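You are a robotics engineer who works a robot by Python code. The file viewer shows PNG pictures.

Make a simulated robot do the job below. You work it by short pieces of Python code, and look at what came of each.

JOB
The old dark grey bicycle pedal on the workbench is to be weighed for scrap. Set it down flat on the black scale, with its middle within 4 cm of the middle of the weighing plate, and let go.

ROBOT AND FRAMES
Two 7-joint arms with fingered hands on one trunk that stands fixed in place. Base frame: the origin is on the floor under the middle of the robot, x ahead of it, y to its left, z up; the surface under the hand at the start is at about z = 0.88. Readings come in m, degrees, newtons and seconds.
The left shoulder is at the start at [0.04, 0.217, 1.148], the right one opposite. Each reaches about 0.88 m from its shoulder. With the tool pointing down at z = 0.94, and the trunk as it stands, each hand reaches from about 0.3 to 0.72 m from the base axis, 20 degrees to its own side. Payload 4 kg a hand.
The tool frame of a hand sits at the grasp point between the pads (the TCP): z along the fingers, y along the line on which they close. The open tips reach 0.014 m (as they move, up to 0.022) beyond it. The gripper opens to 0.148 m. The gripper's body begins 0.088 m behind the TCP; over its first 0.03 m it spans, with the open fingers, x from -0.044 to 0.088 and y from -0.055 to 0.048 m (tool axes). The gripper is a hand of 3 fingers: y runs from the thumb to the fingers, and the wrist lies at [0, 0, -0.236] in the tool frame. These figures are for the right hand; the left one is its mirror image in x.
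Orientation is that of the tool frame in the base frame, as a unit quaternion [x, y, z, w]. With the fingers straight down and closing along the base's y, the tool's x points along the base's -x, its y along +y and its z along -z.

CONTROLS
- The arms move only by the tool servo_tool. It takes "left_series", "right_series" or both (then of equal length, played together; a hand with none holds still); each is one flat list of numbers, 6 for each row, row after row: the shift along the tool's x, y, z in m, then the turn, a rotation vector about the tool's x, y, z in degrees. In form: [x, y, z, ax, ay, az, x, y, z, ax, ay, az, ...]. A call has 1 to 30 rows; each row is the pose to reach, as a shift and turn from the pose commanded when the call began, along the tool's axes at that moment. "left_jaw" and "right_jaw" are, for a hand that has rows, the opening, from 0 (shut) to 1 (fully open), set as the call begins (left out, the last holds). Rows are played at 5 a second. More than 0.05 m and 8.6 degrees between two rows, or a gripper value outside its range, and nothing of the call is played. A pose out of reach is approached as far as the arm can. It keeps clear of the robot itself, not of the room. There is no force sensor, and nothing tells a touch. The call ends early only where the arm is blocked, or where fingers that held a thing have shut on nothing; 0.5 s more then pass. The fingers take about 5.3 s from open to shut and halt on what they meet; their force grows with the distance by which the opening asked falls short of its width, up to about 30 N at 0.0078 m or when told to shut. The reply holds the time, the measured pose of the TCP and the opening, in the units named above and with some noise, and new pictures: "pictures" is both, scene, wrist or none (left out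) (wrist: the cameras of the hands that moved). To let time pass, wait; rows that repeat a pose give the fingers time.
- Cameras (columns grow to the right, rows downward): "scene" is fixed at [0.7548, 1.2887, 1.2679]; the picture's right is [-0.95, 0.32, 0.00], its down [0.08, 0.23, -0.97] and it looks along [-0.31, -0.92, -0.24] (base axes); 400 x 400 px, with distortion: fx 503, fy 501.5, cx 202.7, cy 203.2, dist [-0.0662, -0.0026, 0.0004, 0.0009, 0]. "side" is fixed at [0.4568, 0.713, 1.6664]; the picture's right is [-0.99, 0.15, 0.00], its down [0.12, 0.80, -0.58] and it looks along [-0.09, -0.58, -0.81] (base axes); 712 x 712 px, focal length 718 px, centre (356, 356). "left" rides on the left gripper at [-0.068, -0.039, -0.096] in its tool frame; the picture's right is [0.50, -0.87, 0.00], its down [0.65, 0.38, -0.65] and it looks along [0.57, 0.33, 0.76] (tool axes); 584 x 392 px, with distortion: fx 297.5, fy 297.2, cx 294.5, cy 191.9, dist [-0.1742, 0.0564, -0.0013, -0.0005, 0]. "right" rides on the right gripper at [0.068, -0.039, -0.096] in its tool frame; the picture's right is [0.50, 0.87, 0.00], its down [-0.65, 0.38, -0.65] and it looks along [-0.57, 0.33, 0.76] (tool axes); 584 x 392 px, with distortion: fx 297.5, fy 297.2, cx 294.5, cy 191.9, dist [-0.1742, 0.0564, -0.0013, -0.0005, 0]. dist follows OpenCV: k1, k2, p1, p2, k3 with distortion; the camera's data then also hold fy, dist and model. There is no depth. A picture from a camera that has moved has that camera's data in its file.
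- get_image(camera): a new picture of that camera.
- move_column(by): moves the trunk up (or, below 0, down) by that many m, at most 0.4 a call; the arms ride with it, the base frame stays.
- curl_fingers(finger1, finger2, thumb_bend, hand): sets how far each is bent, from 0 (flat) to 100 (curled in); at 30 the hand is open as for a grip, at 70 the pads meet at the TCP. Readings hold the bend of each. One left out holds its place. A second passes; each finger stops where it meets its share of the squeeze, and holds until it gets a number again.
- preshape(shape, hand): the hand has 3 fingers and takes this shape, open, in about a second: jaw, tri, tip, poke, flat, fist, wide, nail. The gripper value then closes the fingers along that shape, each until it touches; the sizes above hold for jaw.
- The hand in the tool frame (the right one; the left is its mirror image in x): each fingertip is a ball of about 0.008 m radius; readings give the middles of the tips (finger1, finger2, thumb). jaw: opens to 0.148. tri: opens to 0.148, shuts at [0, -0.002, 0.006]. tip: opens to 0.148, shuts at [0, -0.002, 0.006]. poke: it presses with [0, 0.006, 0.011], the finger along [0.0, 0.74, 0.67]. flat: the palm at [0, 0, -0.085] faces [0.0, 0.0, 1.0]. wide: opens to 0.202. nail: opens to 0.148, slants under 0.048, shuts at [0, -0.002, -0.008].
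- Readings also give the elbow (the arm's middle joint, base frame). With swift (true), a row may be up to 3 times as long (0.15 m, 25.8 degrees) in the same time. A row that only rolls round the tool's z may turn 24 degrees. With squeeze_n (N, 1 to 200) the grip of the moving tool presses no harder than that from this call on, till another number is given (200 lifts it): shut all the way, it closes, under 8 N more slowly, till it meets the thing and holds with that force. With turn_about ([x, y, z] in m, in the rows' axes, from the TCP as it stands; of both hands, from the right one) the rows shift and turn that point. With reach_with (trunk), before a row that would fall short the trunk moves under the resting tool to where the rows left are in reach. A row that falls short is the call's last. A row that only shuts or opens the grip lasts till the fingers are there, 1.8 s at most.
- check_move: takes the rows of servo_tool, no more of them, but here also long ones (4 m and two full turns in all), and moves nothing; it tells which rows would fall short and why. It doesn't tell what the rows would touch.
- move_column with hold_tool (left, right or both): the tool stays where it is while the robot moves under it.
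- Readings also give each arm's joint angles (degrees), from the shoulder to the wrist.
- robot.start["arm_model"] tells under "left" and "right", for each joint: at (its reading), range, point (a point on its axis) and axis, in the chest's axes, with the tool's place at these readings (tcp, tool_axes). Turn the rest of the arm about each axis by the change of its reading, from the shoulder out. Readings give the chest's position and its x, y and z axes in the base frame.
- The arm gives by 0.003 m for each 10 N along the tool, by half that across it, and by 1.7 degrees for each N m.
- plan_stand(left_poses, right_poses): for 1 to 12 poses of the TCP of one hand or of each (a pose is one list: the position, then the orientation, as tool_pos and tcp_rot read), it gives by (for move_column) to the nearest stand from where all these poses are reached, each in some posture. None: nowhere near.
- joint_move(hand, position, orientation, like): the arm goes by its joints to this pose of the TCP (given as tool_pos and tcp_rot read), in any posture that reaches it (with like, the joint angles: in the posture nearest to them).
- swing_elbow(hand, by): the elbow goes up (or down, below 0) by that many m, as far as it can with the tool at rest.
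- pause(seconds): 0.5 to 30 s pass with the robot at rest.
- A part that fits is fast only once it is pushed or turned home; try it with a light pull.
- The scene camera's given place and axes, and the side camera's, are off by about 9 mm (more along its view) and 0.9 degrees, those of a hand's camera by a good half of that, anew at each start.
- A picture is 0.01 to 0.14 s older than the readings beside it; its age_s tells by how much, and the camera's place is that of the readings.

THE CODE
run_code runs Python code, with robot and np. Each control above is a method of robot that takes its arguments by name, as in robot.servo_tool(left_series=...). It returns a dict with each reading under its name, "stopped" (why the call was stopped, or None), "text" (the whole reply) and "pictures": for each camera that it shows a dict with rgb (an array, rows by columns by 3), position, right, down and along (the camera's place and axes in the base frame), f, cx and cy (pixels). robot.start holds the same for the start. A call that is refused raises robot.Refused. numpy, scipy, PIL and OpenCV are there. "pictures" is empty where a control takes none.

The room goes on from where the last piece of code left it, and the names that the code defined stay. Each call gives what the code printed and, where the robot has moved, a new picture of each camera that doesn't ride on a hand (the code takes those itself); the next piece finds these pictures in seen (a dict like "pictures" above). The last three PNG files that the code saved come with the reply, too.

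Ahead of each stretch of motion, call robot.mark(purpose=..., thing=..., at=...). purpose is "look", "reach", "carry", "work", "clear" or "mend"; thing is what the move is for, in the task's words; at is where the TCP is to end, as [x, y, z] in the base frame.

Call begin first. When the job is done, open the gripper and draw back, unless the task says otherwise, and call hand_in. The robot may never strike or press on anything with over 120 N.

Request:
begin()

```text
The code runs in /workdir/runs/start0.
time: 0.0
left_tool_pos: [0.3922, 0.4471, 1.164]
left_tcp_rot: [0.0, 1.0, 0.001, 0.0]
left_gripper_width: 0.1483
left_shape: jaw
left_bend: [30.0, 30.0, 30.0]
left_fingertips: [[-0.0713, 0.0406, 0.0057], [0.0706, 0.0409, 0.0071], [-0.0002, -0.0817, 0.0054]]
left_joint angles: [108.5, -7.4, 64.8, 93.9, 3.4, 153.2, 110.0]
left_elbow: [0.3832, 0.1947, 1.2756]
right_tool_pos: [0.4505, 0.0388, 1.1192]
right_tcp_rot: [0.0, 1.0, -0.001, -0.001]
right_gripper_width: 0.148
right_shape: jaw
right_bend: [30.0, 30.0, 30.0]
right_fingertips: [[0.0713, 0.0403, 0.0063], [-0.0711, 0.0409, 0.0054], [-0.0001, -0.0824, 0.0063]]
right_joint angles: [120.2, 6.3, -94.3, 83.8, -97.3, 113.0, 130.0]
right_elbow: [0.3558, -0.2281, 1.332]
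trunk travel left (down, up): [-0.318, 0.187]
chest position: [0.0055, 0.002, 1.1473]
chest axes: [[1.0, 0.0, -0.0047], [0.0, 1.0, -0.001], [0.0047, 0.001, 1.0]]
at 0 s; pictures: scene, side
```

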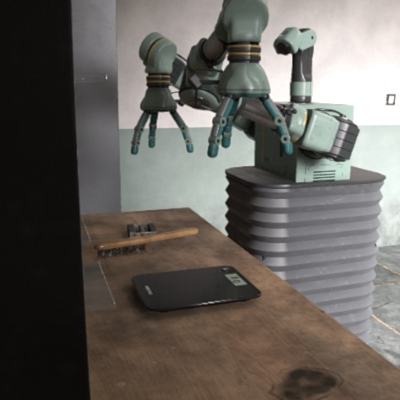

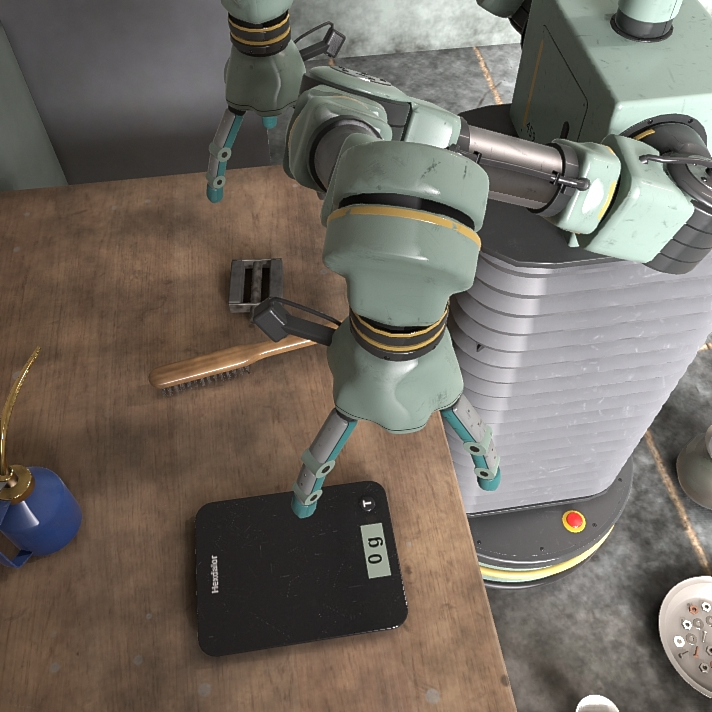

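```python
from PIL import Image
import cv2
print(robot.start.keys())
print(robot.start['arm_model'])
P={}
for c in ['scene','side','left','right']:
    r=robot.get_image(camera=c)
    P[c]=r['pictures'][c]
    print(c,{k:v for k,v in P[c].items() if k!='rgb'})
def crop(p,box,s,name):
    im=Image.fromarray(p['rgb']).crop(box); im=im.resize((im.width*s,im.height*s),Image.BICUBIC); im.save(name)
crop(P['side'],(200,230,320,350),8,'a.png')
crop(P['right'],(0,0,584,392),2,'b.png')
crop(P['left'],(0,0,584,392),2,'c.png')
```

```text
dict_keys(['stopped', 'text', 'time', 'left_tool_pos', 'left_tcp_rot', 'left_gripper_width', 'left_shape', 'left_bend', 'left_fingertips', 'left_joint angles', 'left_elbow', 'right_tool_pos', 'right_tcp_rot', 'right_gripper_width', 'right_shape', 'right_bend', 'right_fingertips', 'right_joint angles', 'right_elbow', 'trunk travel left (down, up)', 'chest position', 'chest axes', 'pictures', 'arm_model'])
{'left': {'at': [108.51, -7.45, 64.76, 93.9, 3.44, 153.21, 110.0], 'range': [[-66.0, 170.0], [-23.0, 147.0], [-147.0, 147.0], [2.0, 144.0], [-164.0, 164.0], [-164.0, 164.0], [-172.0, 172.0]], 'point': [[0.0346, 0.1453, 0.0011], [0.0346, 0.2155, 0.0012], [0.1375, 0.2012, 0.0362], [0.3767, 0.1949, 0.131], [0.3968, 0.2732, 0.1788], [0.3798, 0.4438, 0.258], [0.3803, 0.4439, 0.203]], 'axis': [[0.0, -1.0, -0.001], [-0.3219, -0.0009, 0.9468], [-0.9388, 0.1299, -0.319], [-0.3435, -0.4236, 0.8382], [0.09, -0.9033, -0.4195], [-0.3004, -0.8143, 0.4966], [-0.0086, -0.0012, 1.0]], 'slides': [False, False, False, False, False, False, False], 'tcp': [0.3818, 0.4441, 0.0224], 'tool_axes': [[-1.0, 0.0, -0.0086], [0.0, 1.0, 0.0012], [0.0086, 0.0012, -1.0]]}, 'right': {'at': [120.25, 6.28, -94.3, 83.84, -97.33, 113.02, 129.96], 'range': [[-66.0, 170.0], [-23.0, 147.0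], [-147.0, 147.0], [2.0, 144.0], [-164.0, 164.0], [-164.0, 164.0], [-172.0, 172.0]], 'point': [[0.0346, -0.1475, 0.0008], [0.0346, -0.2177, 0.0008], [0.1284, -0.2297, 0.0561], [0.3513, -0.228, 0.1848], [0.3963, -0.1479, 0.204], [0.4385, 0.036, 0.2127], [0.439, 0.036, 0.1577]], 'axis': [[0.0, -1.0, -0.001], [0.5078, 0.0008, -0.8615], [0.8563, -0.1099, 0.5046], [-0.4993, 0.0737, 0.8633], [0.2232, 0.9737, 0.046], [-0.5522, 0.6641, -0.504], [0.0083, 0.0011, -1.0]], 'slides': [False, False, False, False, False, False, False], 'tcp': [0.4405, 0.0362, -0.023], 'tool_axes': [[-1.0, -0.0002, -0.0083], [-0.0002, 1.0, 0.0011], [0.0083, 0.0011, -1.0]]}}
scene {'position': array([0.7548, 1.2887, 1.2679]), 'right': array([-0.9476,  0.3194,  0.    ]), 'down': array([ 0.077 ,  0.2285, -0.9705]), 'along': array([-0.31  , -0.9197, -0.2411]), 'f': 503.0, 'cx': 202.7, 'cy': 203.2, 'fy': 501.5, 'dist': array([-0.0662, -0.0026,  0.0004,  0.0009,  0.    ]), 'model': 'radial', 'age_s': 0.081}
side {'position': array([0.4568, 0.713 , 1.6664]), 'right': array([-0.9892,  0.1466,  0.    ]), 'down': array([ 0.1192,  0.8044, -0.582 ]), 'along': array([-0.0853, -0.5757, -0.8132]), 'f': 718.5, 'cx': 356.0, 'cy': 356.0, 'age_s': 0.106}
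left {'position': array([0.4619, 0.4071, 1.2607]), 'right': array([-5.008e-01, -8.655e-01,  1.000e-04]), 'down': array([-0.654 ,  0.3785,  0.655 ]), 'along': array([-0.5669,  0.3279, -0.7556]), 'f': 297.5, 'cx': 294.5, 'cy': 191.9, 'fy': 297.2, 'dist': array([-0.1742,  0.0564, -0.0013, -0.0005,  0.    ]), 'model': 'radial', 'age_s': 0.044}
right {'position': array([ 3.8350e-01, -5.0000e-04,  1.2157e+00]), 'right': array([-5.008e-01,  8.655e-01,  2.000e-04]), 'down': array([0.6561, 0.3795, 0.6523]), 'along': array([ 0.5645,  0.3268, -0.7581]), 'f': 297.5, 'cx': 294.5, 'cy': 191.9, 'fy': 297.2, 'dist': array([-0.1742,  0.0564, -0.0013, -0.0005,  0.    ]), 'model': 'radial', 'age_s': 0.035}
at 0 s; pictures: a.png, b.png, c.png
```

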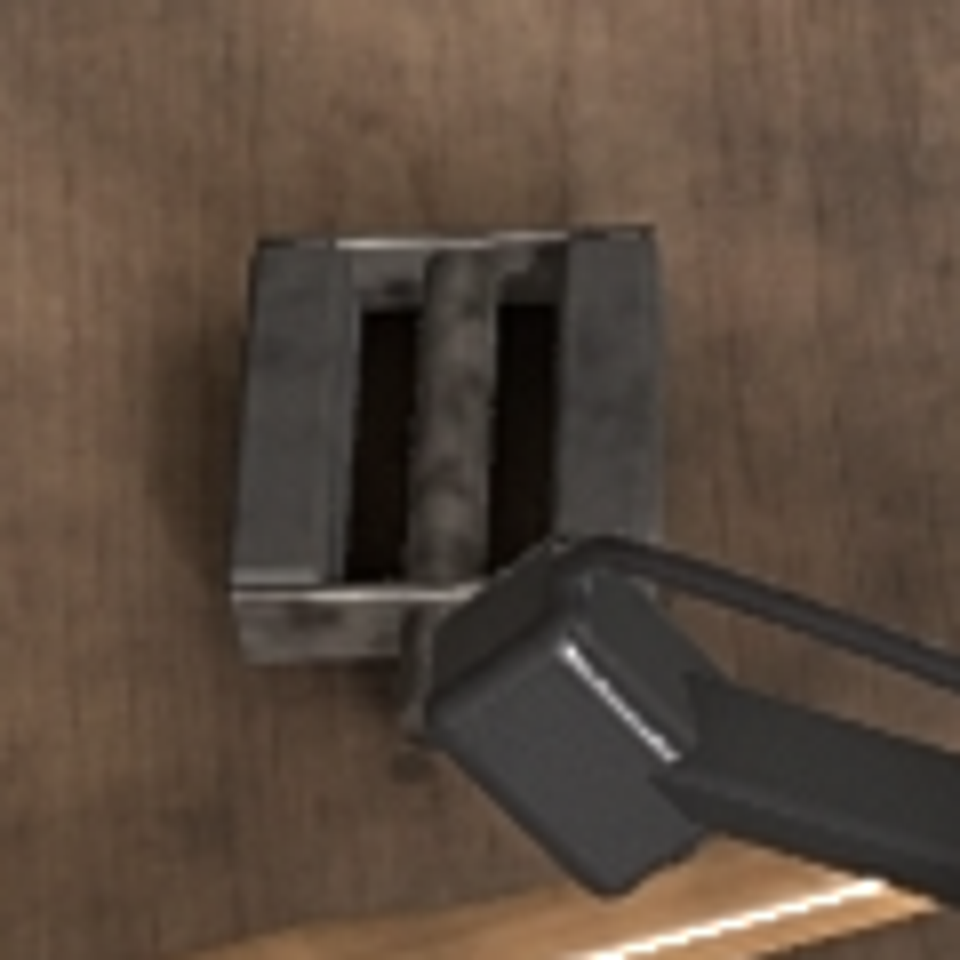

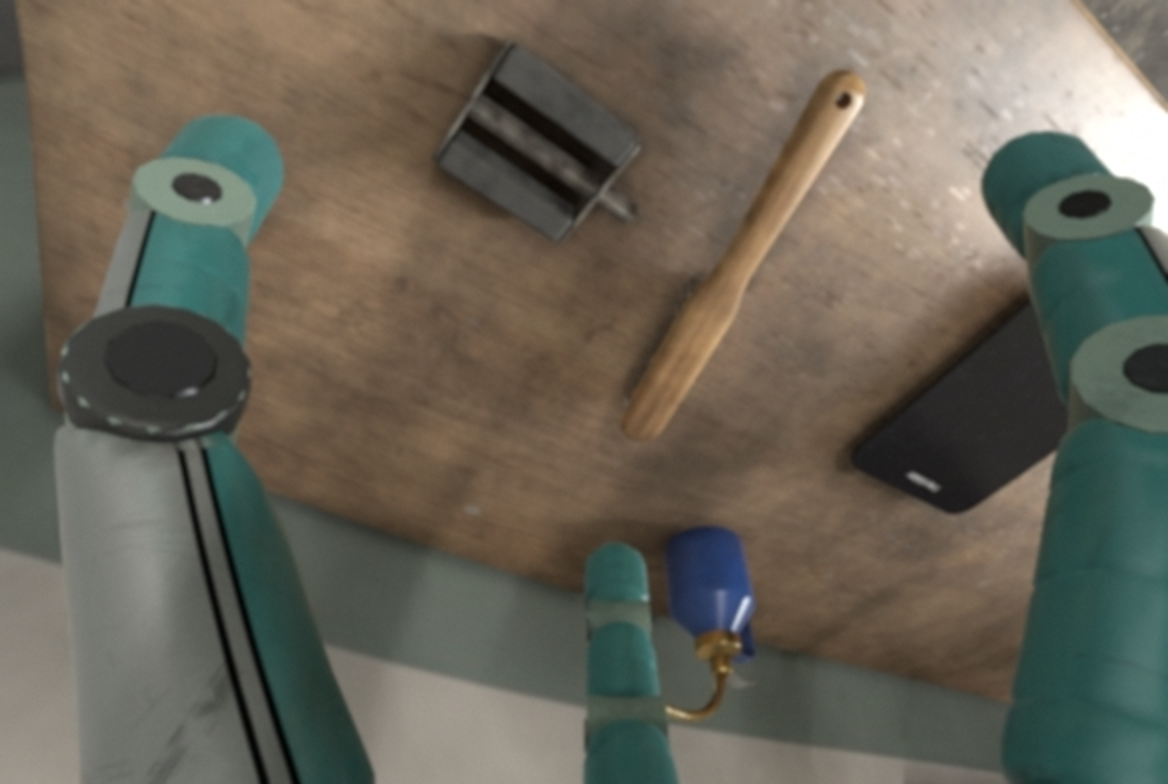

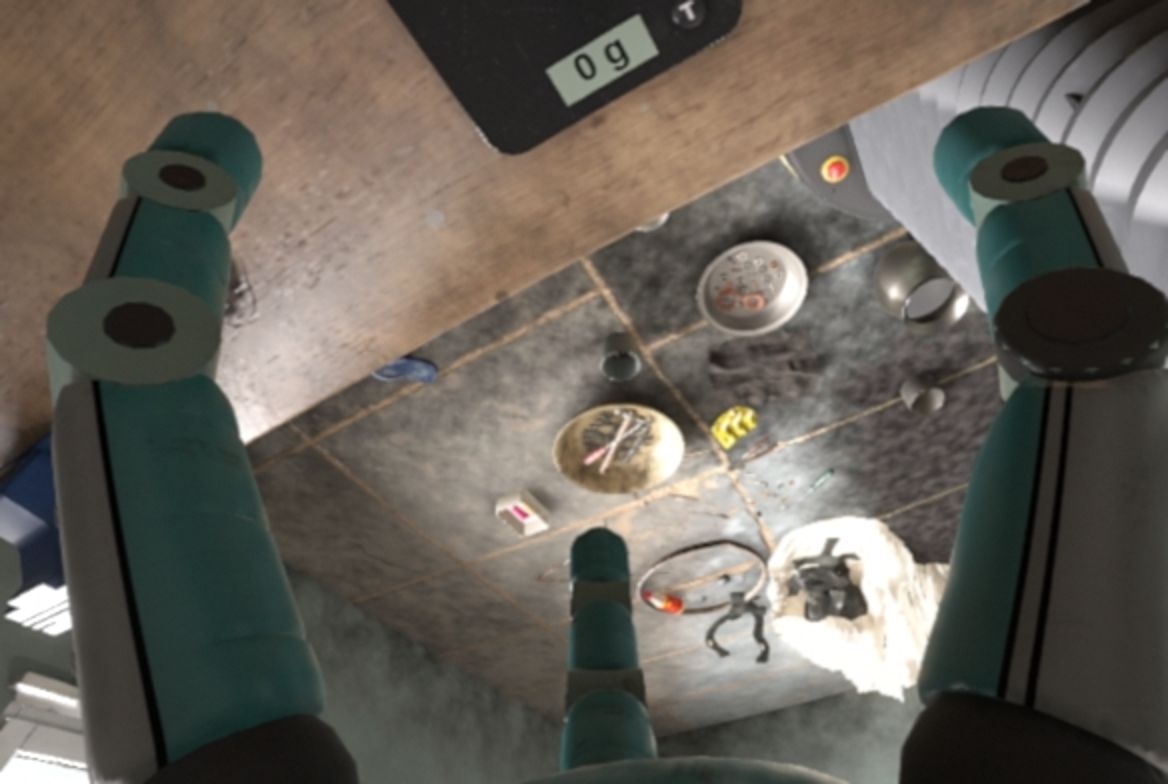

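```python
def ray(p,u,v):
    K=np.array([[p['f'],0,p['cx']],[0,p.get('fy',p['f']),p['cy']],[0,0,1.]])
    d=p.get('dist',np.zeros(5))
    xy=cv2.undistortPointsIter(np.array([[[u,v]]],float),K,np.array(d,float),None,None,(3,100,1e-9))[0,0]
    r=xy[0]*p['right']+xy[1]*p['down']+p['along']
    return np.array(p['position']),r/np.linalg.norm(r)
def onz(p,u,v,z):
    o,r=ray(p,u,v); return o+r*(z-o[2])/r[2]
def tri(*obs):
    A=np.zeros((3,3));b=np.zeros(3);rs=[]
    for p,u,v in obs:
        o,r=ray(p,u,v);M=np.eye(3)-np.outer(r,r);A+=M;b+=M@o;rs.append((o,M))
    x=np.linalg.solve(A,b)
    return x.round(4),[round(float(np.linalg.norm(M@(x-o))),4) for o,M in rs]
def proj(p,X):
    X=np.atleast_2d(X)-p['position']
    c=np.stack([X@p['right'],X@p['down'],X@p['along']],1)
    K=np.array([[p['f'],0,p['cx']],[0,p.get('fy',p['f']),p['cy']],[0,0,1.]])
    return cv2.projectPoints(c,np.zeros(3),np.zeros(3),K,np.array(p.get('dist',np.zeros(5)),float))[0][:,0]
S,Rr,L,C=P['side'],P['right'],P['left'],P['scene']
print(tri((S,232,260),(Rr,218.5,80)))
print(tri((S,281.2,258.4),(Rr,256,21)))
print(tri((S,228.7,303.5),(Rr,280,119)))
for z in (0.88,0.9,0.91):
    print(z,[onz(Rr,u,v,z).round(4) for u,v in [(218.5,80),(256,21),(320,74),(280,119),(317,106)]])
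    print(z,[onz(S,u,v,z).round(4) for u,v in [(232,260),(281.2,258.4),(228.7,303.5),(230.5,312.5)]])
crop(Rr,(200,0,340,140),7,'a.png')
crop(C,(80,200,280,330),5,'b.png')
crop(S,(170,450,440,680),4,'c.png')
```

```text
(array([ 0.5243, -0.0176,  0.9044]), [0.005, 0.005])
(array([ 0.4521, -0.0081,  0.9077]), [0.0065, 0.0065])
(array([0.5328, 0.0628, 0.9044]), [0.0047, 0.0047])
0.88 [array([ 0.5298, -0.0171,  0.88  ]), array([ 0.4512, -0.0073,  0.88  ]), array([0.4664, 0.0809, 0.88  ]), array([0.5392, 0.0689, 0.88  ]), array([0.5015, 0.0992, 0.88  ])]
0.88 [array([ 0.5311, -0.0446,  0.88  ]), array([ 0.4584, -0.0371,  0.88  ]), array([0.5397, 0.0391, 0.88  ]), array([0.5379, 0.0559, 0.88  ])]
0.9 [array([ 0.5211, -0.0161,  0.9   ]), array([ 0.4472, -0.0069,  0.9   ]), array([0.4614, 0.0761, 0.9   ]), array([0.5299, 0.0648, 0.9   ]), array([0.4944, 0.0933, 0.9   ])]
0.9 [array([ 0.5292, -0.0253,  0.9   ]), array([ 0.4584, -0.018 ,  0.9   ]), array([0.5376, 0.0562, 0.9   ]), array([0.5359, 0.0727, 0.9   ])]
0.91 [array([ 0.5168, -0.0156,  0.91  ]), array([ 0.4452, -0.0067,  0.91  ]), array([0.459 , 0.0737, 0.91  ]), array([0.5253, 0.0627, 0.91  ]), array([0.4909, 0.0903, 0.91  ])]
0.91 [array([ 0.5283, -0.0157,  0.91  ]), array([ 0.4583, -0.0085,  0.91  ]), array([0.5365, 0.0648, 0.91  ]), array([0.5348, 0.081 , 0.91  ])]
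at 0 s; pictures: a.png, b.png, c.png
```

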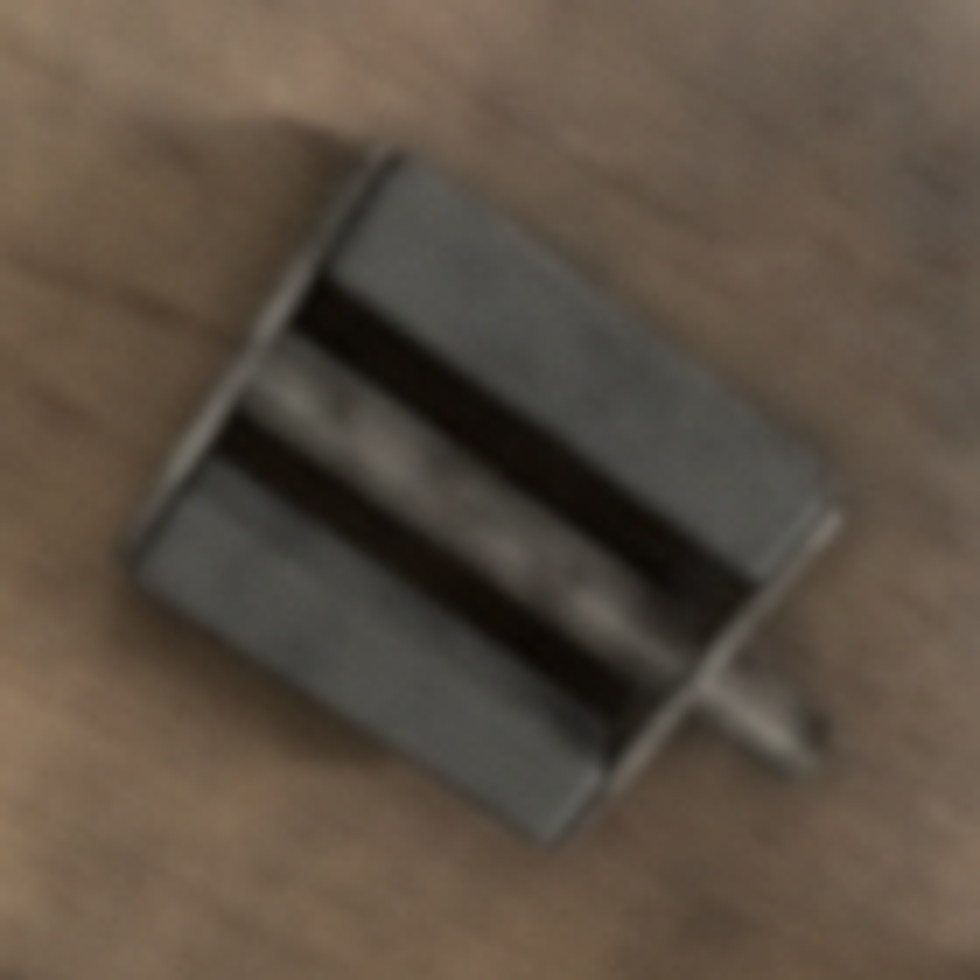

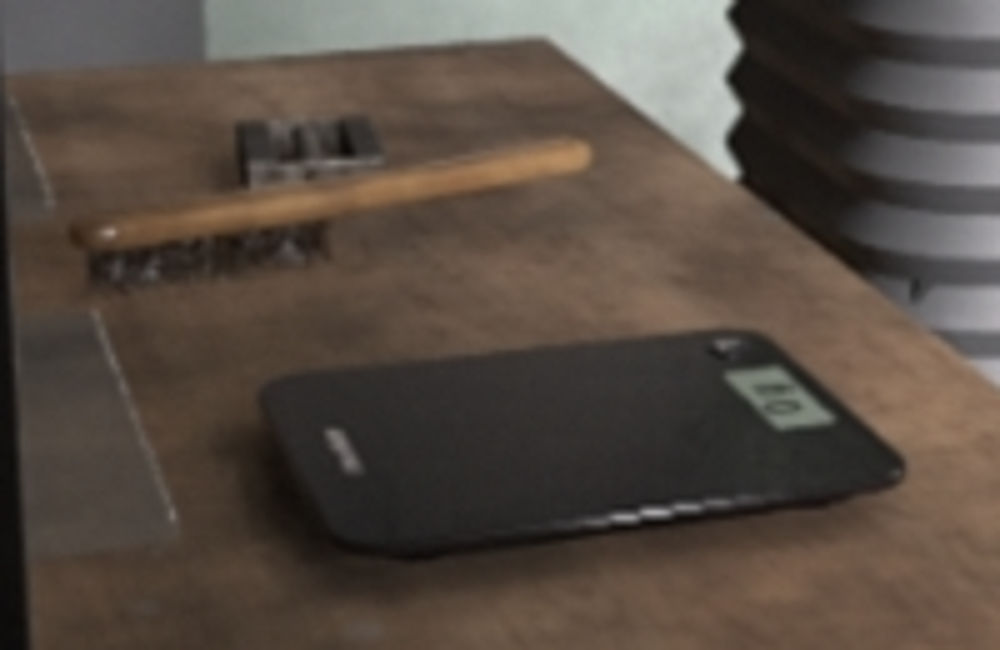

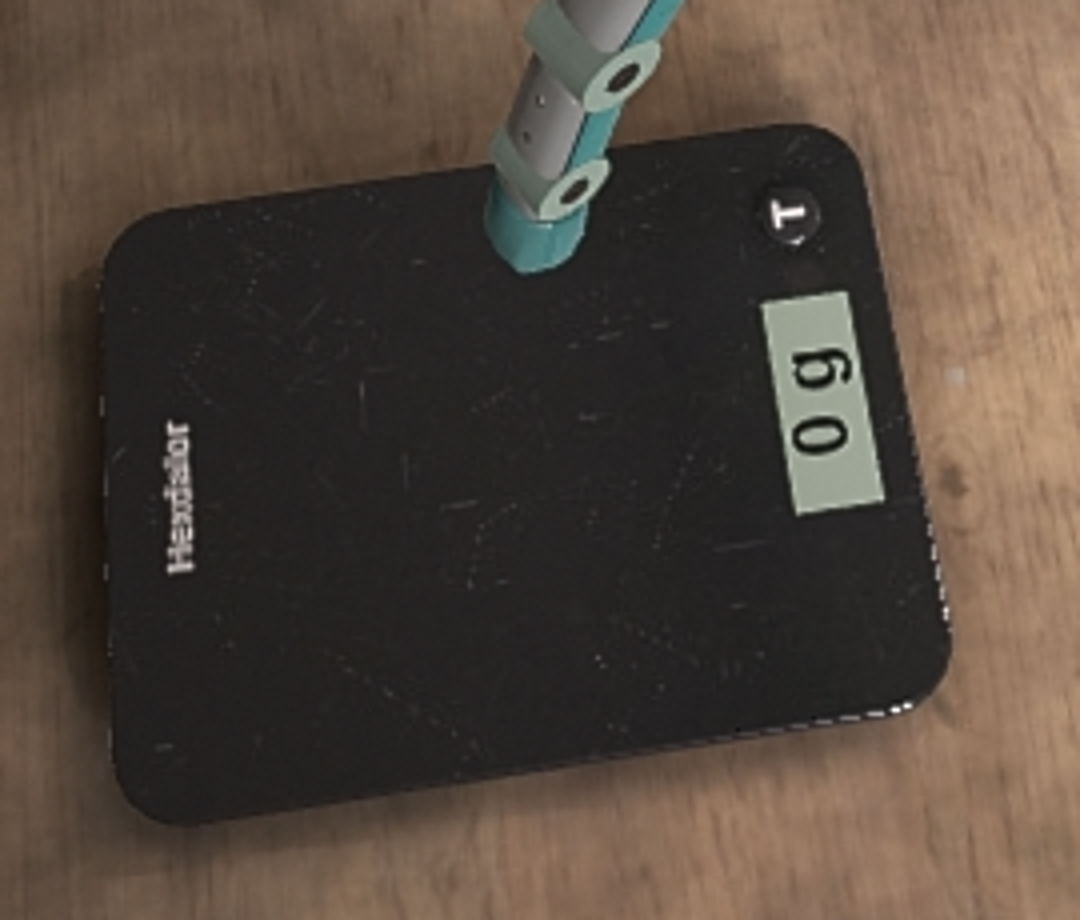

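```python
def s4(x,y): return (S,170+x/4-.5,450+y/4-.5)
def l2(x,y): return (L,x/2-.5,y/2-.5)
def r2(x,y): return (Rr,x/2-.5,y/2-.5)
def c5(x,y): return (C,80+x/5-.5,200+y/5-.5)
print('T',tri(s4(790,214),l2(687,12),c5(727,347)))
print('d1',tri(s4(797,515),l2(546,70),c5(778,429)))
print('d2',tri(s4(884,499),l2(567,106),c5(836,422)))
print('d3',tri(s4(847,291),l2(660,52),c5(780,367)))
print('d4',tri(s4(762,305),l2(640,14),c5(725,372)))
print('logo',tri(s4(180,497),r2(923,483),c5(343,451)))
for z in (0.895,0.905):
    cs=np.array([onz(*s4(x,y),z) for x,y in [(98,220),(850,115),(962,703),(112,838)]])
    print(z,cs.round(4),cs.mean(0))
print('brush tip',tri((S,151,380),r2(637,436),c5(75,236)))
print('brush handle',tri(r2(848,72),c5(592,152)))
print('pedal',tri((S,228.7,303.5),(Rr,278.5,120),c5(247,162)),tri((S,232,260),(Rr,218,80),c5(238,122)),tri((S,281.2,258.4),(Rr,255,20),c5(368,116)),tri((Rr,320,73),c5(384,158)))
# fingertips as a check on the fixed cameras
from scipy.spatial.transform import Rotation as Rot
st=robot.start
for cam,nm,sc in ((S,'a.png',2),(C,'b.png',3)):
    im=cv2.resize(cam['rgb'],None,fx=sc,fy=sc,interpolation=cv2.INTER_CUBIC)
    for h in ('left','right'):
        X=Rot.from_quat(st[h+'_tcp_rot']).apply(st[h+'_fingertips'])+st[h+'_tool_pos']
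        for u,v in proj(cam,X): cv2.circle(im,(int((u+.5)*sc),int((v+.5)*sc)),3,(255,0,0),-1)
    Image.fromarray(im).save(nm)
```

```text
T (array([0.3957, 0.377 , 0.8865]), [0.0061, 0.0054, 0.0039])
d1 (array([0.4079, 0.4637, 0.8871]), [0.0056, 0.005, 0.0044])
d2 (array([0.3837, 0.4635, 0.8871]), [0.0062, 0.0056, 0.0048])
d3 (array([0.3827, 0.4013, 0.8849]), [0.0052, 0.0045, 0.0032])
d4 (array([0.4072, 0.402 , 0.886 ]), [0.0049, 0.0043, 0.0029])
logo (array([0.5719, 0.4396, 0.8965]), [0.0072, 0.0067, 0.0083])
0.895 [[0.591  0.3473 0.895 ]
 [0.3715 0.3464 0.895 ]
 [0.3708 0.5161 0.895 ]
 [0.5903 0.5171 0.895 ]] [0.48090171 0.43173772 0.895     ]
0.905 [[0.5892 0.3521 0.905 ]
 [0.3727 0.3511 0.905 ]
 [0.3719 0.5187 0.905 ]
 [0.5886 0.5197 0.905 ]] [0.48058927 0.43538385 0.905     ]
brush tip (array([0.6406, 0.1831, 0.9043]), [0.0088, 0.0056, 0.0078])
brush handle (array([0.3759, 0.1426, 0.8998]), [0.0051, 0.0051])
pedal (array([0.5382, 0.0603, 0.8916]), [0.0086, 0.0057, 0.0063]) (array([ 0.529 , -0.0227,  0.8889]), [0.0096, 0.0061, 0.0058]) (array([ 0.4558, -0.0151,  0.888 ]), [0.0107, 0.0093, 0.0069]) (array([0.4683, 0.078 , 0.8853]), [0.0043, 0.0043])
at 0 s; pictures: a.png, b.png
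```

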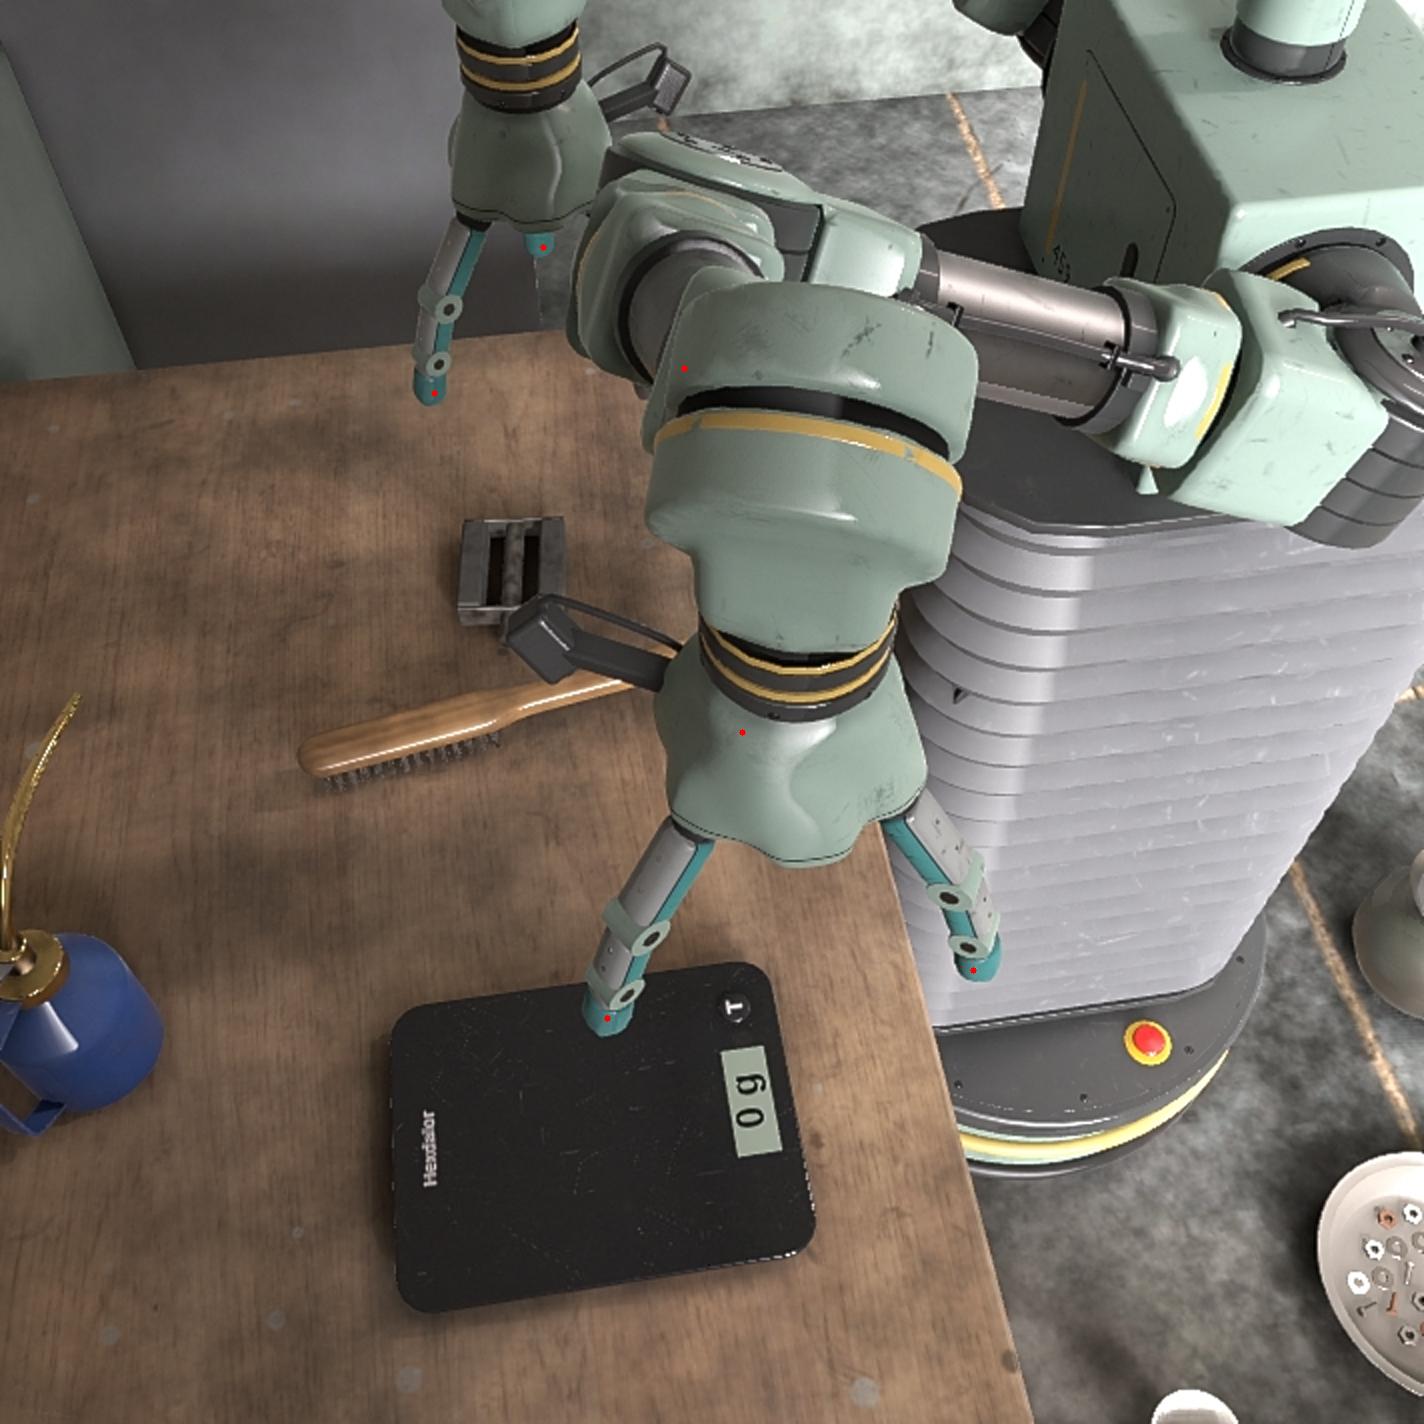

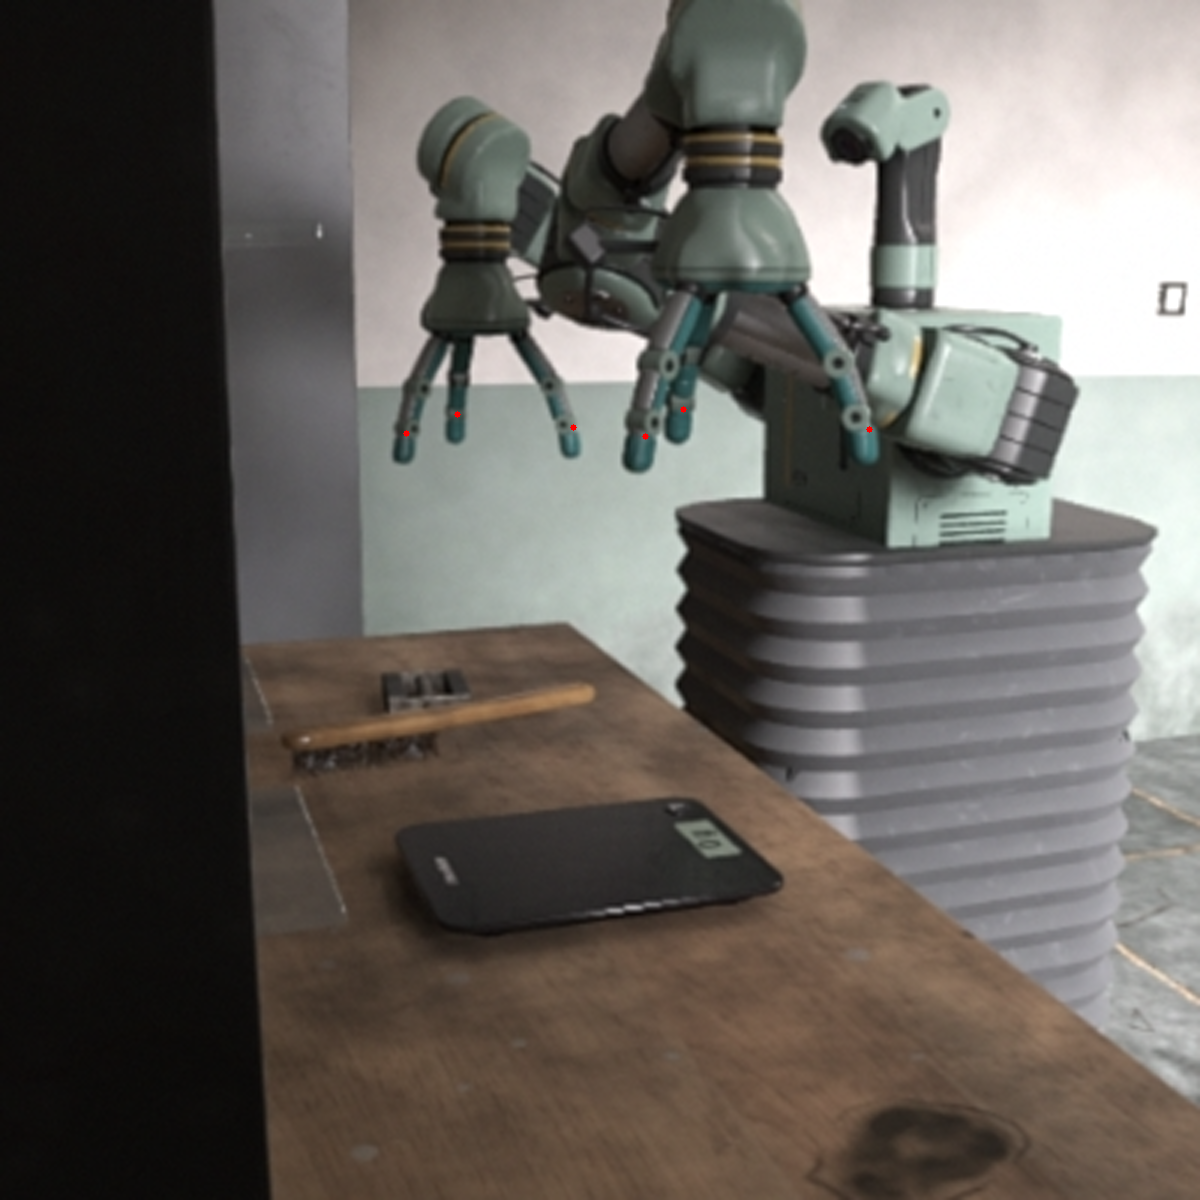

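```python
from scipy.optimize import least_squares
def tips(r,h): return Rot.from_quat(r[h+'_tcp_rot']).apply(r[h+'_fingertips'])+r[h+'_tool_pos']
for cam,nm,h in ((Rr,'a.png','right'),(L,'b.png','left')):
    im=cv2.resize(cam['rgb'],None,fx=2,fy=2,interpolation=cv2.INTER_CUBIC)
    for X in tips(st,h):
        d=X-cam['position'];d/=np.linalg.norm(d);a=np.cross(d,[0,0,1]);a/=np.linalg.norm(a);b=np.cross(d,a)
        for t in np.linspace(0,6.28,40):
            u,v=proj(cam,X+.008*(a*np.cos(t)+b*np.sin(t)))[0]; cv2.circle(im,(int((u+.5)*2),int((v+.5)*2)),1,(255,0,0),-1)
        print(h,(proj(cam,X)+.5)*2)
    Image.fromarray(im).save(nm)
print('table end',onz(S,0,191,.88),onz(S,280,165,.88),onz(Rr,10,10,.88),onz(Rr,25,195,.88))
print('table front',onz(S,516,710,.88),onz(S,442,420,.88))
for u,v in [(267,130),(270,164),(0,25),(68,184)]:
    print((u,v),[onz(S,u,v,z).round(3) for z in (0,.4,.88)])
for u,v in [(117,5),(121,208),(72,5)]:
    o,r=ray(C,u,v);print([(o+r*(y-o[1])/r[1]).round(3) for y in (-.25,-.5,-.75,-1)])
print(onz(Rr,5,38,0))
crop(S,(0,0,360,220),3,'c.png')
```

```text
right [[969.51381852 172.57943385]]
right [[590.70903178 560.01988933]]
right [[210.25949544 174.25992942]]
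left [[215.36715134 185.29865548]]
left [[590.67500372 557.47889201]]
left [[964.67394509 187.21368237]]
table end [ 0.89360323 -0.25105618  0.88      ] [ 0.44204667 -0.2484248   0.88      ] [ 0.56426479 -0.24628541  0.88      ] [ 0.87108364 -0.25076355  0.88      ]
table front [0.28031473 0.60809503 0.88      ] [0.28126987 0.27072669 0.88      ]
(267, 130) [array([ 0.456, -1.527,  0.   ]), array([ 0.456, -0.989,  0.4  ]), array([ 0.456, -0.344,  0.88 ])]
(270, 164) [array([ 0.46 , -1.335,  0.   ]), array([ 0.459, -0.843,  0.4  ]), array([ 0.458, -0.253,  0.88 ])]
(0, 25) [array([ 1.527, -2.402,  0.   ]), array([ 1.27 , -1.654,  0.4  ]), array([ 0.962, -0.757,  0.88 ])]
(68, 184) [array([ 1.156, -1.332, -0.   ]), array([ 0.988, -0.841,  0.4  ]), array([ 0.787, -0.252,  0.88 ])]
[array([ 0.499, -0.25 ,  1.481]), array([ 0.458, -0.5  ,  1.516]), array([ 0.416, -0.75 ,  1.55 ]), array([ 0.375, -1.   ,  1.585])]
[array([ 0.509, -0.25 ,  0.87 ]), array([ 0.469, -0.5  ,  0.806]), array([ 0.429, -0.75 ,  0.741]), array([ 0.389, -1.   ,  0.677])]
[array([ 0.628, -0.25 ,  1.477]), array([ 0.607, -0.5  ,  1.511]), array([ 0.587, -0.75 ,  1.545]), array([ 0.566, -1.   ,  1.579])]
[ 1.16398324 -0.92116734  0.        ]
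at 0 s; pictures: a.png, b.png, c.png
```

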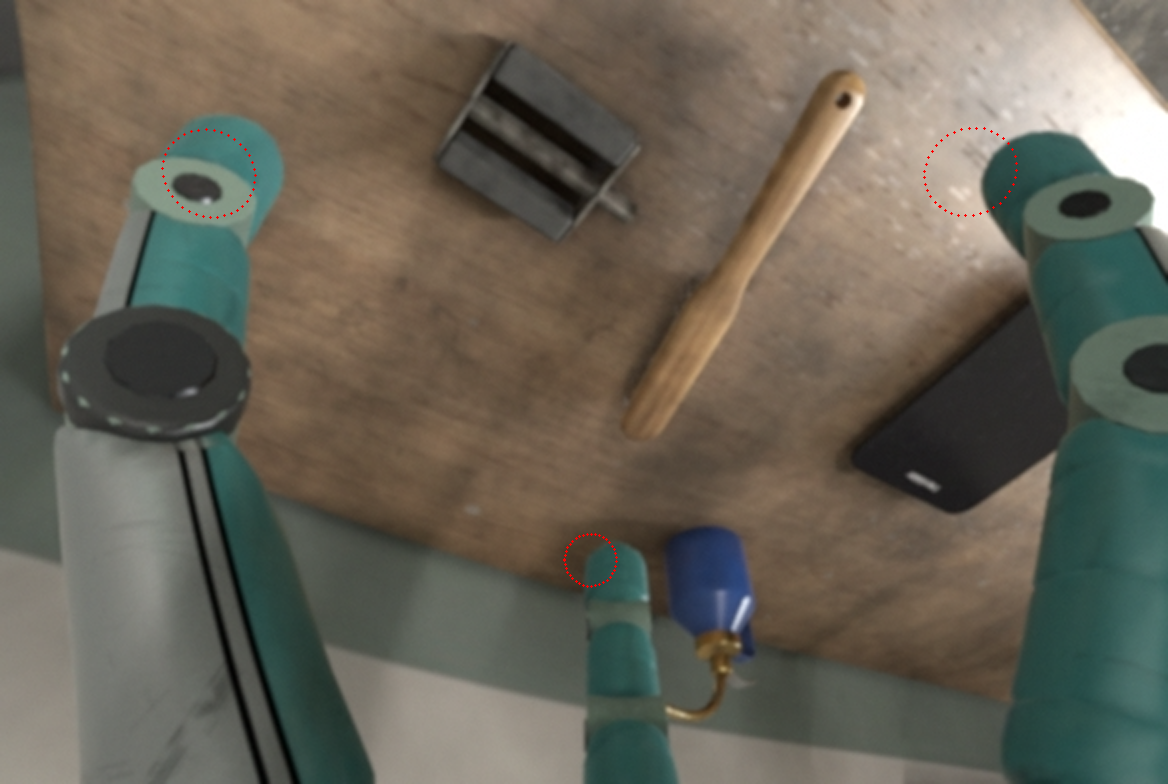

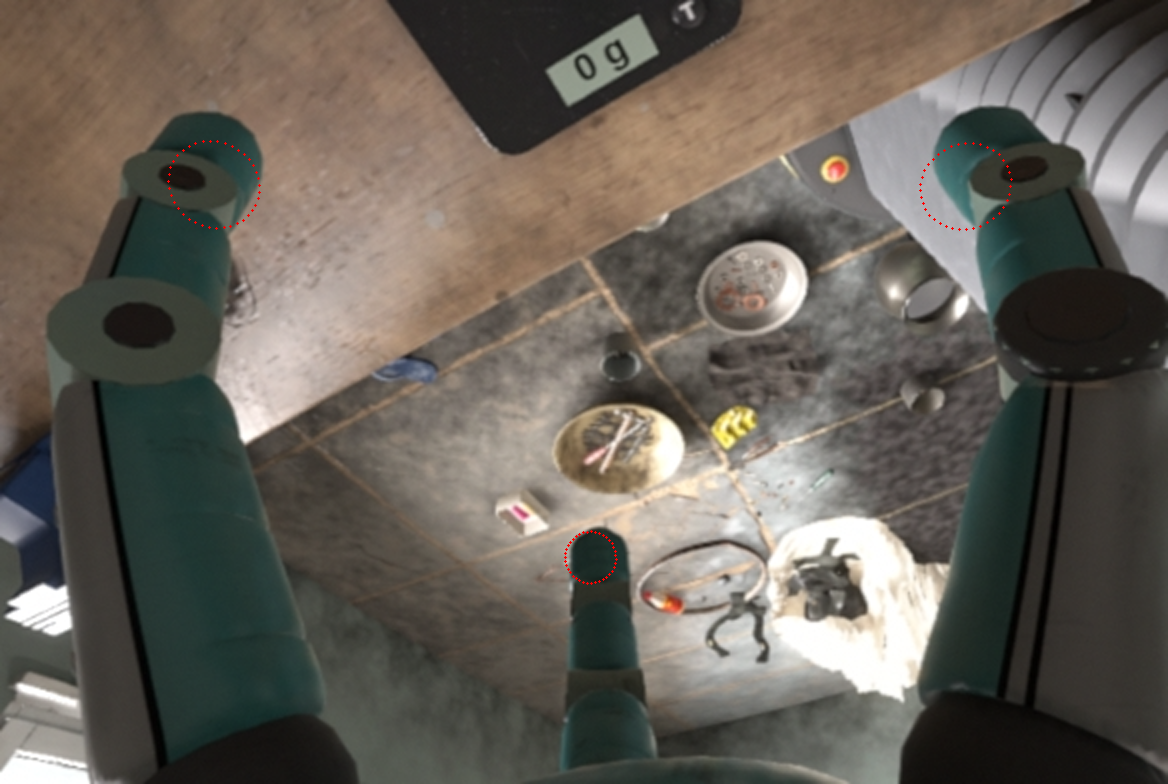

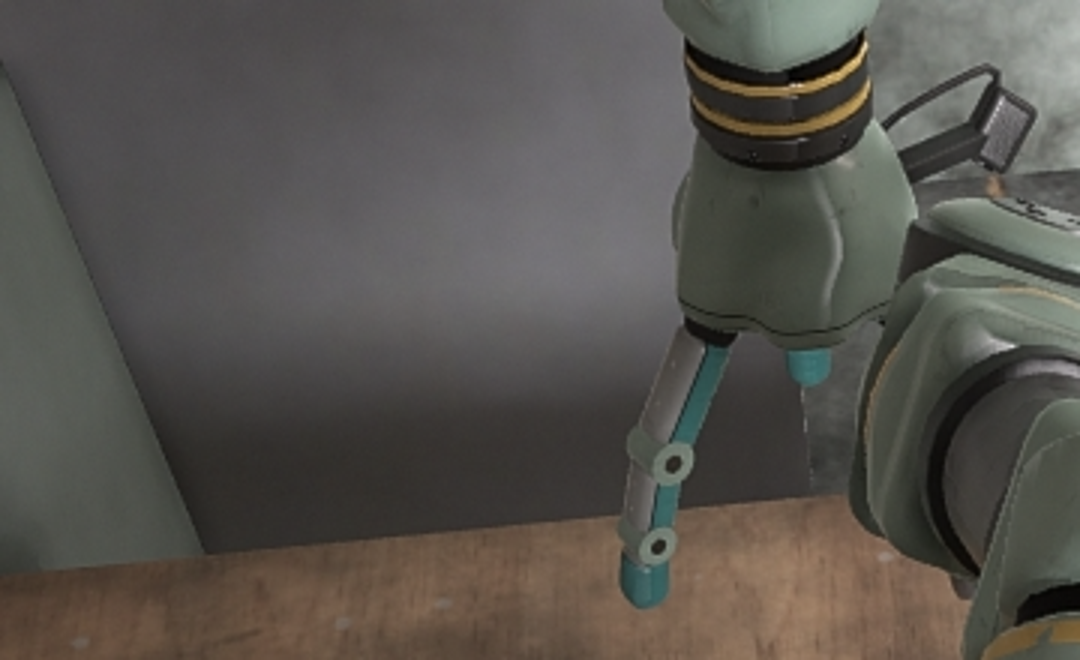

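```python
R0=Rot.from_quat([0,1,0,0])
def Ryaw(d): return Rot.from_euler('z',d,degrees=True)*R0
q=list(Ryaw(-7).as_quat())
poses=[[.495,.03,.905]+q,[.485,.433,.925]+q]
for k in ('left_poses','right_poses'):
    try: print(k,robot.plan_stand(**{k:poses})['text'])
    except Exception as e: print(k,e)
def rows(p0,r0,ps,rs):
    out=[]
    for p,r in zip(ps,rs):
        out+=list(r0.inv().apply(np.array(p)-p0))+list((r0.inv()*r).as_rotvec(degrees=True))
    return [float(x) for x in out]
def ease(n): 
    t=np.arange(1,n+1)/n; return t*t*(3-2*t)
def bez(pts,s):
    pts=[np.array(p,float) for p in pts]
    while len(pts)>1: pts=[a*(1-s)+b*s for a,b in zip(pts[:-1],pts[1:])]
    return pts[0]
pl=np.array(st['left_tool_pos']);pr=np.array(st['right_tool_pos'])
rl=Rot.from_quat(st['left_tcp_rot']);rr=Rot.from_quat(st['right_tcp_rot'])
n=17;s=ease(n)
pre=np.array([.495,.03,1.01])
Lp=[bez([pl,[.47,.25,1.15],[.495,.06,1.11],pre],x) for x in s]
Rp=[bez([pr,[.42,-.28,1.12]],x) for x in np.r_[ease(13),np.ones(4)]]
Ls=rows(pl,rl,Lp,[Ryaw(-7*x) for x in s]);Rs=rows(pr,rr,Rp,[rr]*n)
print(np.linalg.norm(np.diff(Lp,axis=0),axis=1).max())
print(robot.check_move(left_series=Ls,right_series=Rs)['text'])
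```

```text
left_poses by: 0.1
right_poses by: None
0.0462579327262948
left hand would fall short: row 5, 6, 7, 8, 9, 10, 11, 12, 13, 14, 15, 16, 17 (row 5: joint 2, 6 at its end (1 is at the shoulder); short by 0.007 m and 0.0 degrees; the last pose is in reach with the trunk moved by 0.15 m; with reach_with the robot looks for a place from which the rows are in reach)
left fingertips at the last pose, as now bent (base frame): [[0.57, 0.06, 1.006], [0.429, 0.077, 1.006], [0.484, -0.054, 1.006]]
right fingertips at the last pose, as now bent (base frame): [[0.348, -0.241, 1.114], [0.49, -0.241, 1.114], [0.419, -0.364, 1.114]]
at 0 s; pictures: scene, side
```

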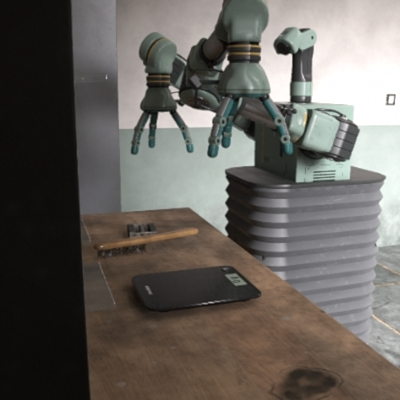

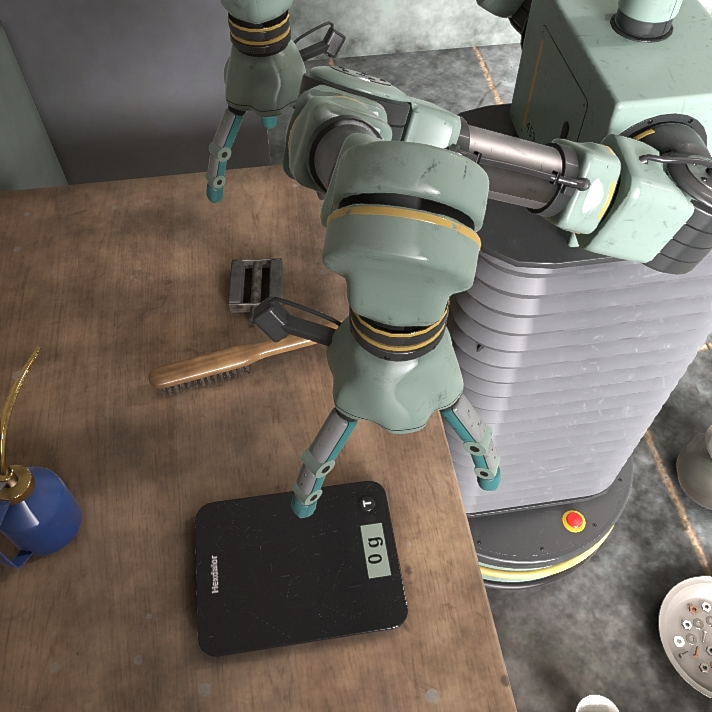

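```python
AM=st['arm_model']
chest=np.array(st['chest position']);CA=np.array(st['chest axes']).T
def fk(h,qq,dz=0,allp=False):
    m=AM[h];R=np.eye(3);t=np.zeros(3);pts=[]
    for i in range(7):
        a=np.array(m['axis'][i]);a=a/np.linalg.norm(a);p=np.array(m['point'][i])
        pts.append(R@p+t)
        Ri=Rot.from_rotvec(a*np.radians(qq[i]-m['at'][i])).as_matrix()
        t=t+R@(p-Ri@p);R=R@Ri
    c=chest+[0,0,dz]
    pos=CA@(R@np.array(m['tcp'])+t)+c
    Rt=CA@R@np.array(m['tool_axes']).T
    if allp: return pos,Rt,np.array([CA@p+c for p in pts])
    return pos,Rt
print(fk('left',AM['left']['at'],allp=True))
def ik(h,p,r,q0,dz=0,w=0):
    rg=np.array(AM[h]['range'])
    def f(qq):
        pos,Rt=fk(h,qq,dz)
        return np.r_[(pos-p),0.3*(Rot.from_matrix(Rt)*r.inv()).as_rotvec(),w*(qq-q0)]
    o=least_squares(f,np.clip(q0,rg[:,0]+1.1,rg[:,1]-1.1),bounds=(rg[:,0]+1,rg[:,1]-1),max_nfev=60)
    return o.x,np.linalg.norm(o.fun[:6])
rng=np.random.default_rng(0);rg=np.array(AM['left']['range'])
np.set_printoptions(suppress=True,linewidth=150)
for p in ([.495,.03,.905],[.485,.433,.925]):
    sol=[]
    for k in range(25):
        x,e=ik('left',np.array(p),Ryaw(-7),rng.uniform(rg[:,0],rg[:,1]))
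        if e<1e-3: sol.append(x)
    print(p)
    for x in sorted(sol,key=lambda x:(x[5]>0,x[2])): print(x.round(0),fk('left',x,allp=True)[2][3].round(3))
```

```text
(array([0.38740528, 0.4461224 , 1.16746144]), array([[-1.00004042e+00,  5.64000000e-06,  3.90000000e-03],
       [-8.60000000e-06,  1.00000120e+00,  2.00000000e-04],
       [-3.90000000e-03,  2.00000000e-04, -1.00004162e+00]]), array([[0.04010517, 0.1473011 , 1.14809208],
       [0.04010564, 0.2175012 , 1.14812188],
       [0.14317014, 0.2032362 , 1.18265255],
       [0.3828157 , 0.197031  , 1.27633461],
       [0.40314036, 0.2753788 , 1.32396184],
       [0.3865126 , 0.446058  , 1.40307114],
       [0.3867541 , 0.446103  , 1.34806869]]))
[0.495, 0.03, 0.905]
[ 115.    7. -130.   93.  136.  -65.  168.] [0.379 0.239 1.285]
[ 114.    8. -128.   93.  135.  -68.  170.] [0.382 0.246 1.278]
[  85.   16.  -84.   93.  124. -117. -162.] [0.398 0.291 1.119]
[ 112.    9. -126.   93.  -85.   70.  -47.] [0.384 0.25  1.271]
[  94.   16.  -97.   93. -118.  101.  -52.] [0.399 0.291 1.168]
[  87.   16.  -87.   93. -130.  113.  -58.] [0.398 0.292 1.13 ]
[0.485, 0.433, 0.925]
[ 126.   55. -145.   92.  133.  -79.  128.] [0.235 0.507 1.261]
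[ 109.   63. -116.   92.  128.  -97.  139.] [0.226 0.529 1.199]
[ 103.   64. -107.   92.  128. -102.  142.] [0.225 0.532 1.182]
[  79.   64.  -72.   92.  128. -122.  152.] [0.227 0.532 1.122]
[  68.   61.  -55.   92.  129. -134.  159.] [0.231 0.525 1.091]
[-47. 133.  19.  92. 140. -67. 118.] [0.247 0.479 1.299]
[-55. 124.  38.  92. 132. -81. 129.] [0.233 0.51  1.254]
[-55. 124.  38.  92. 132. -81. 129.] [0.233 0.511 1.254]
[-58. 122.  44.  92. 131. -85. 132.] [0.23  0.517 1.24 ]
[ 116.   61. -127.   92. -104.   91.  -98.] [0.228 0.524 1.221]
[  96.   64.  -96.   92. -122.  108. -104.] [0.224 0.534 1.164]
[  86.   64.  -82.   92. -130.  116. -108.] [0.225 0.534 1.139]
[-48. 132.  21.  92. -79.  68. -98.] [0.245 0.484 1.294]
[ 86. -12.  82.  92.  53. 120. 143.] [0.403 0.168 1.128]
[ 98. -12.  99.  92.  52.  99. 154.] [0.401 0.168 1.192]
[ 124.    3.  141.   92.   28.   55. -170.] [0.354 0.258 1.334]
at 0 s; pictures: none, as the robot has not moved
```

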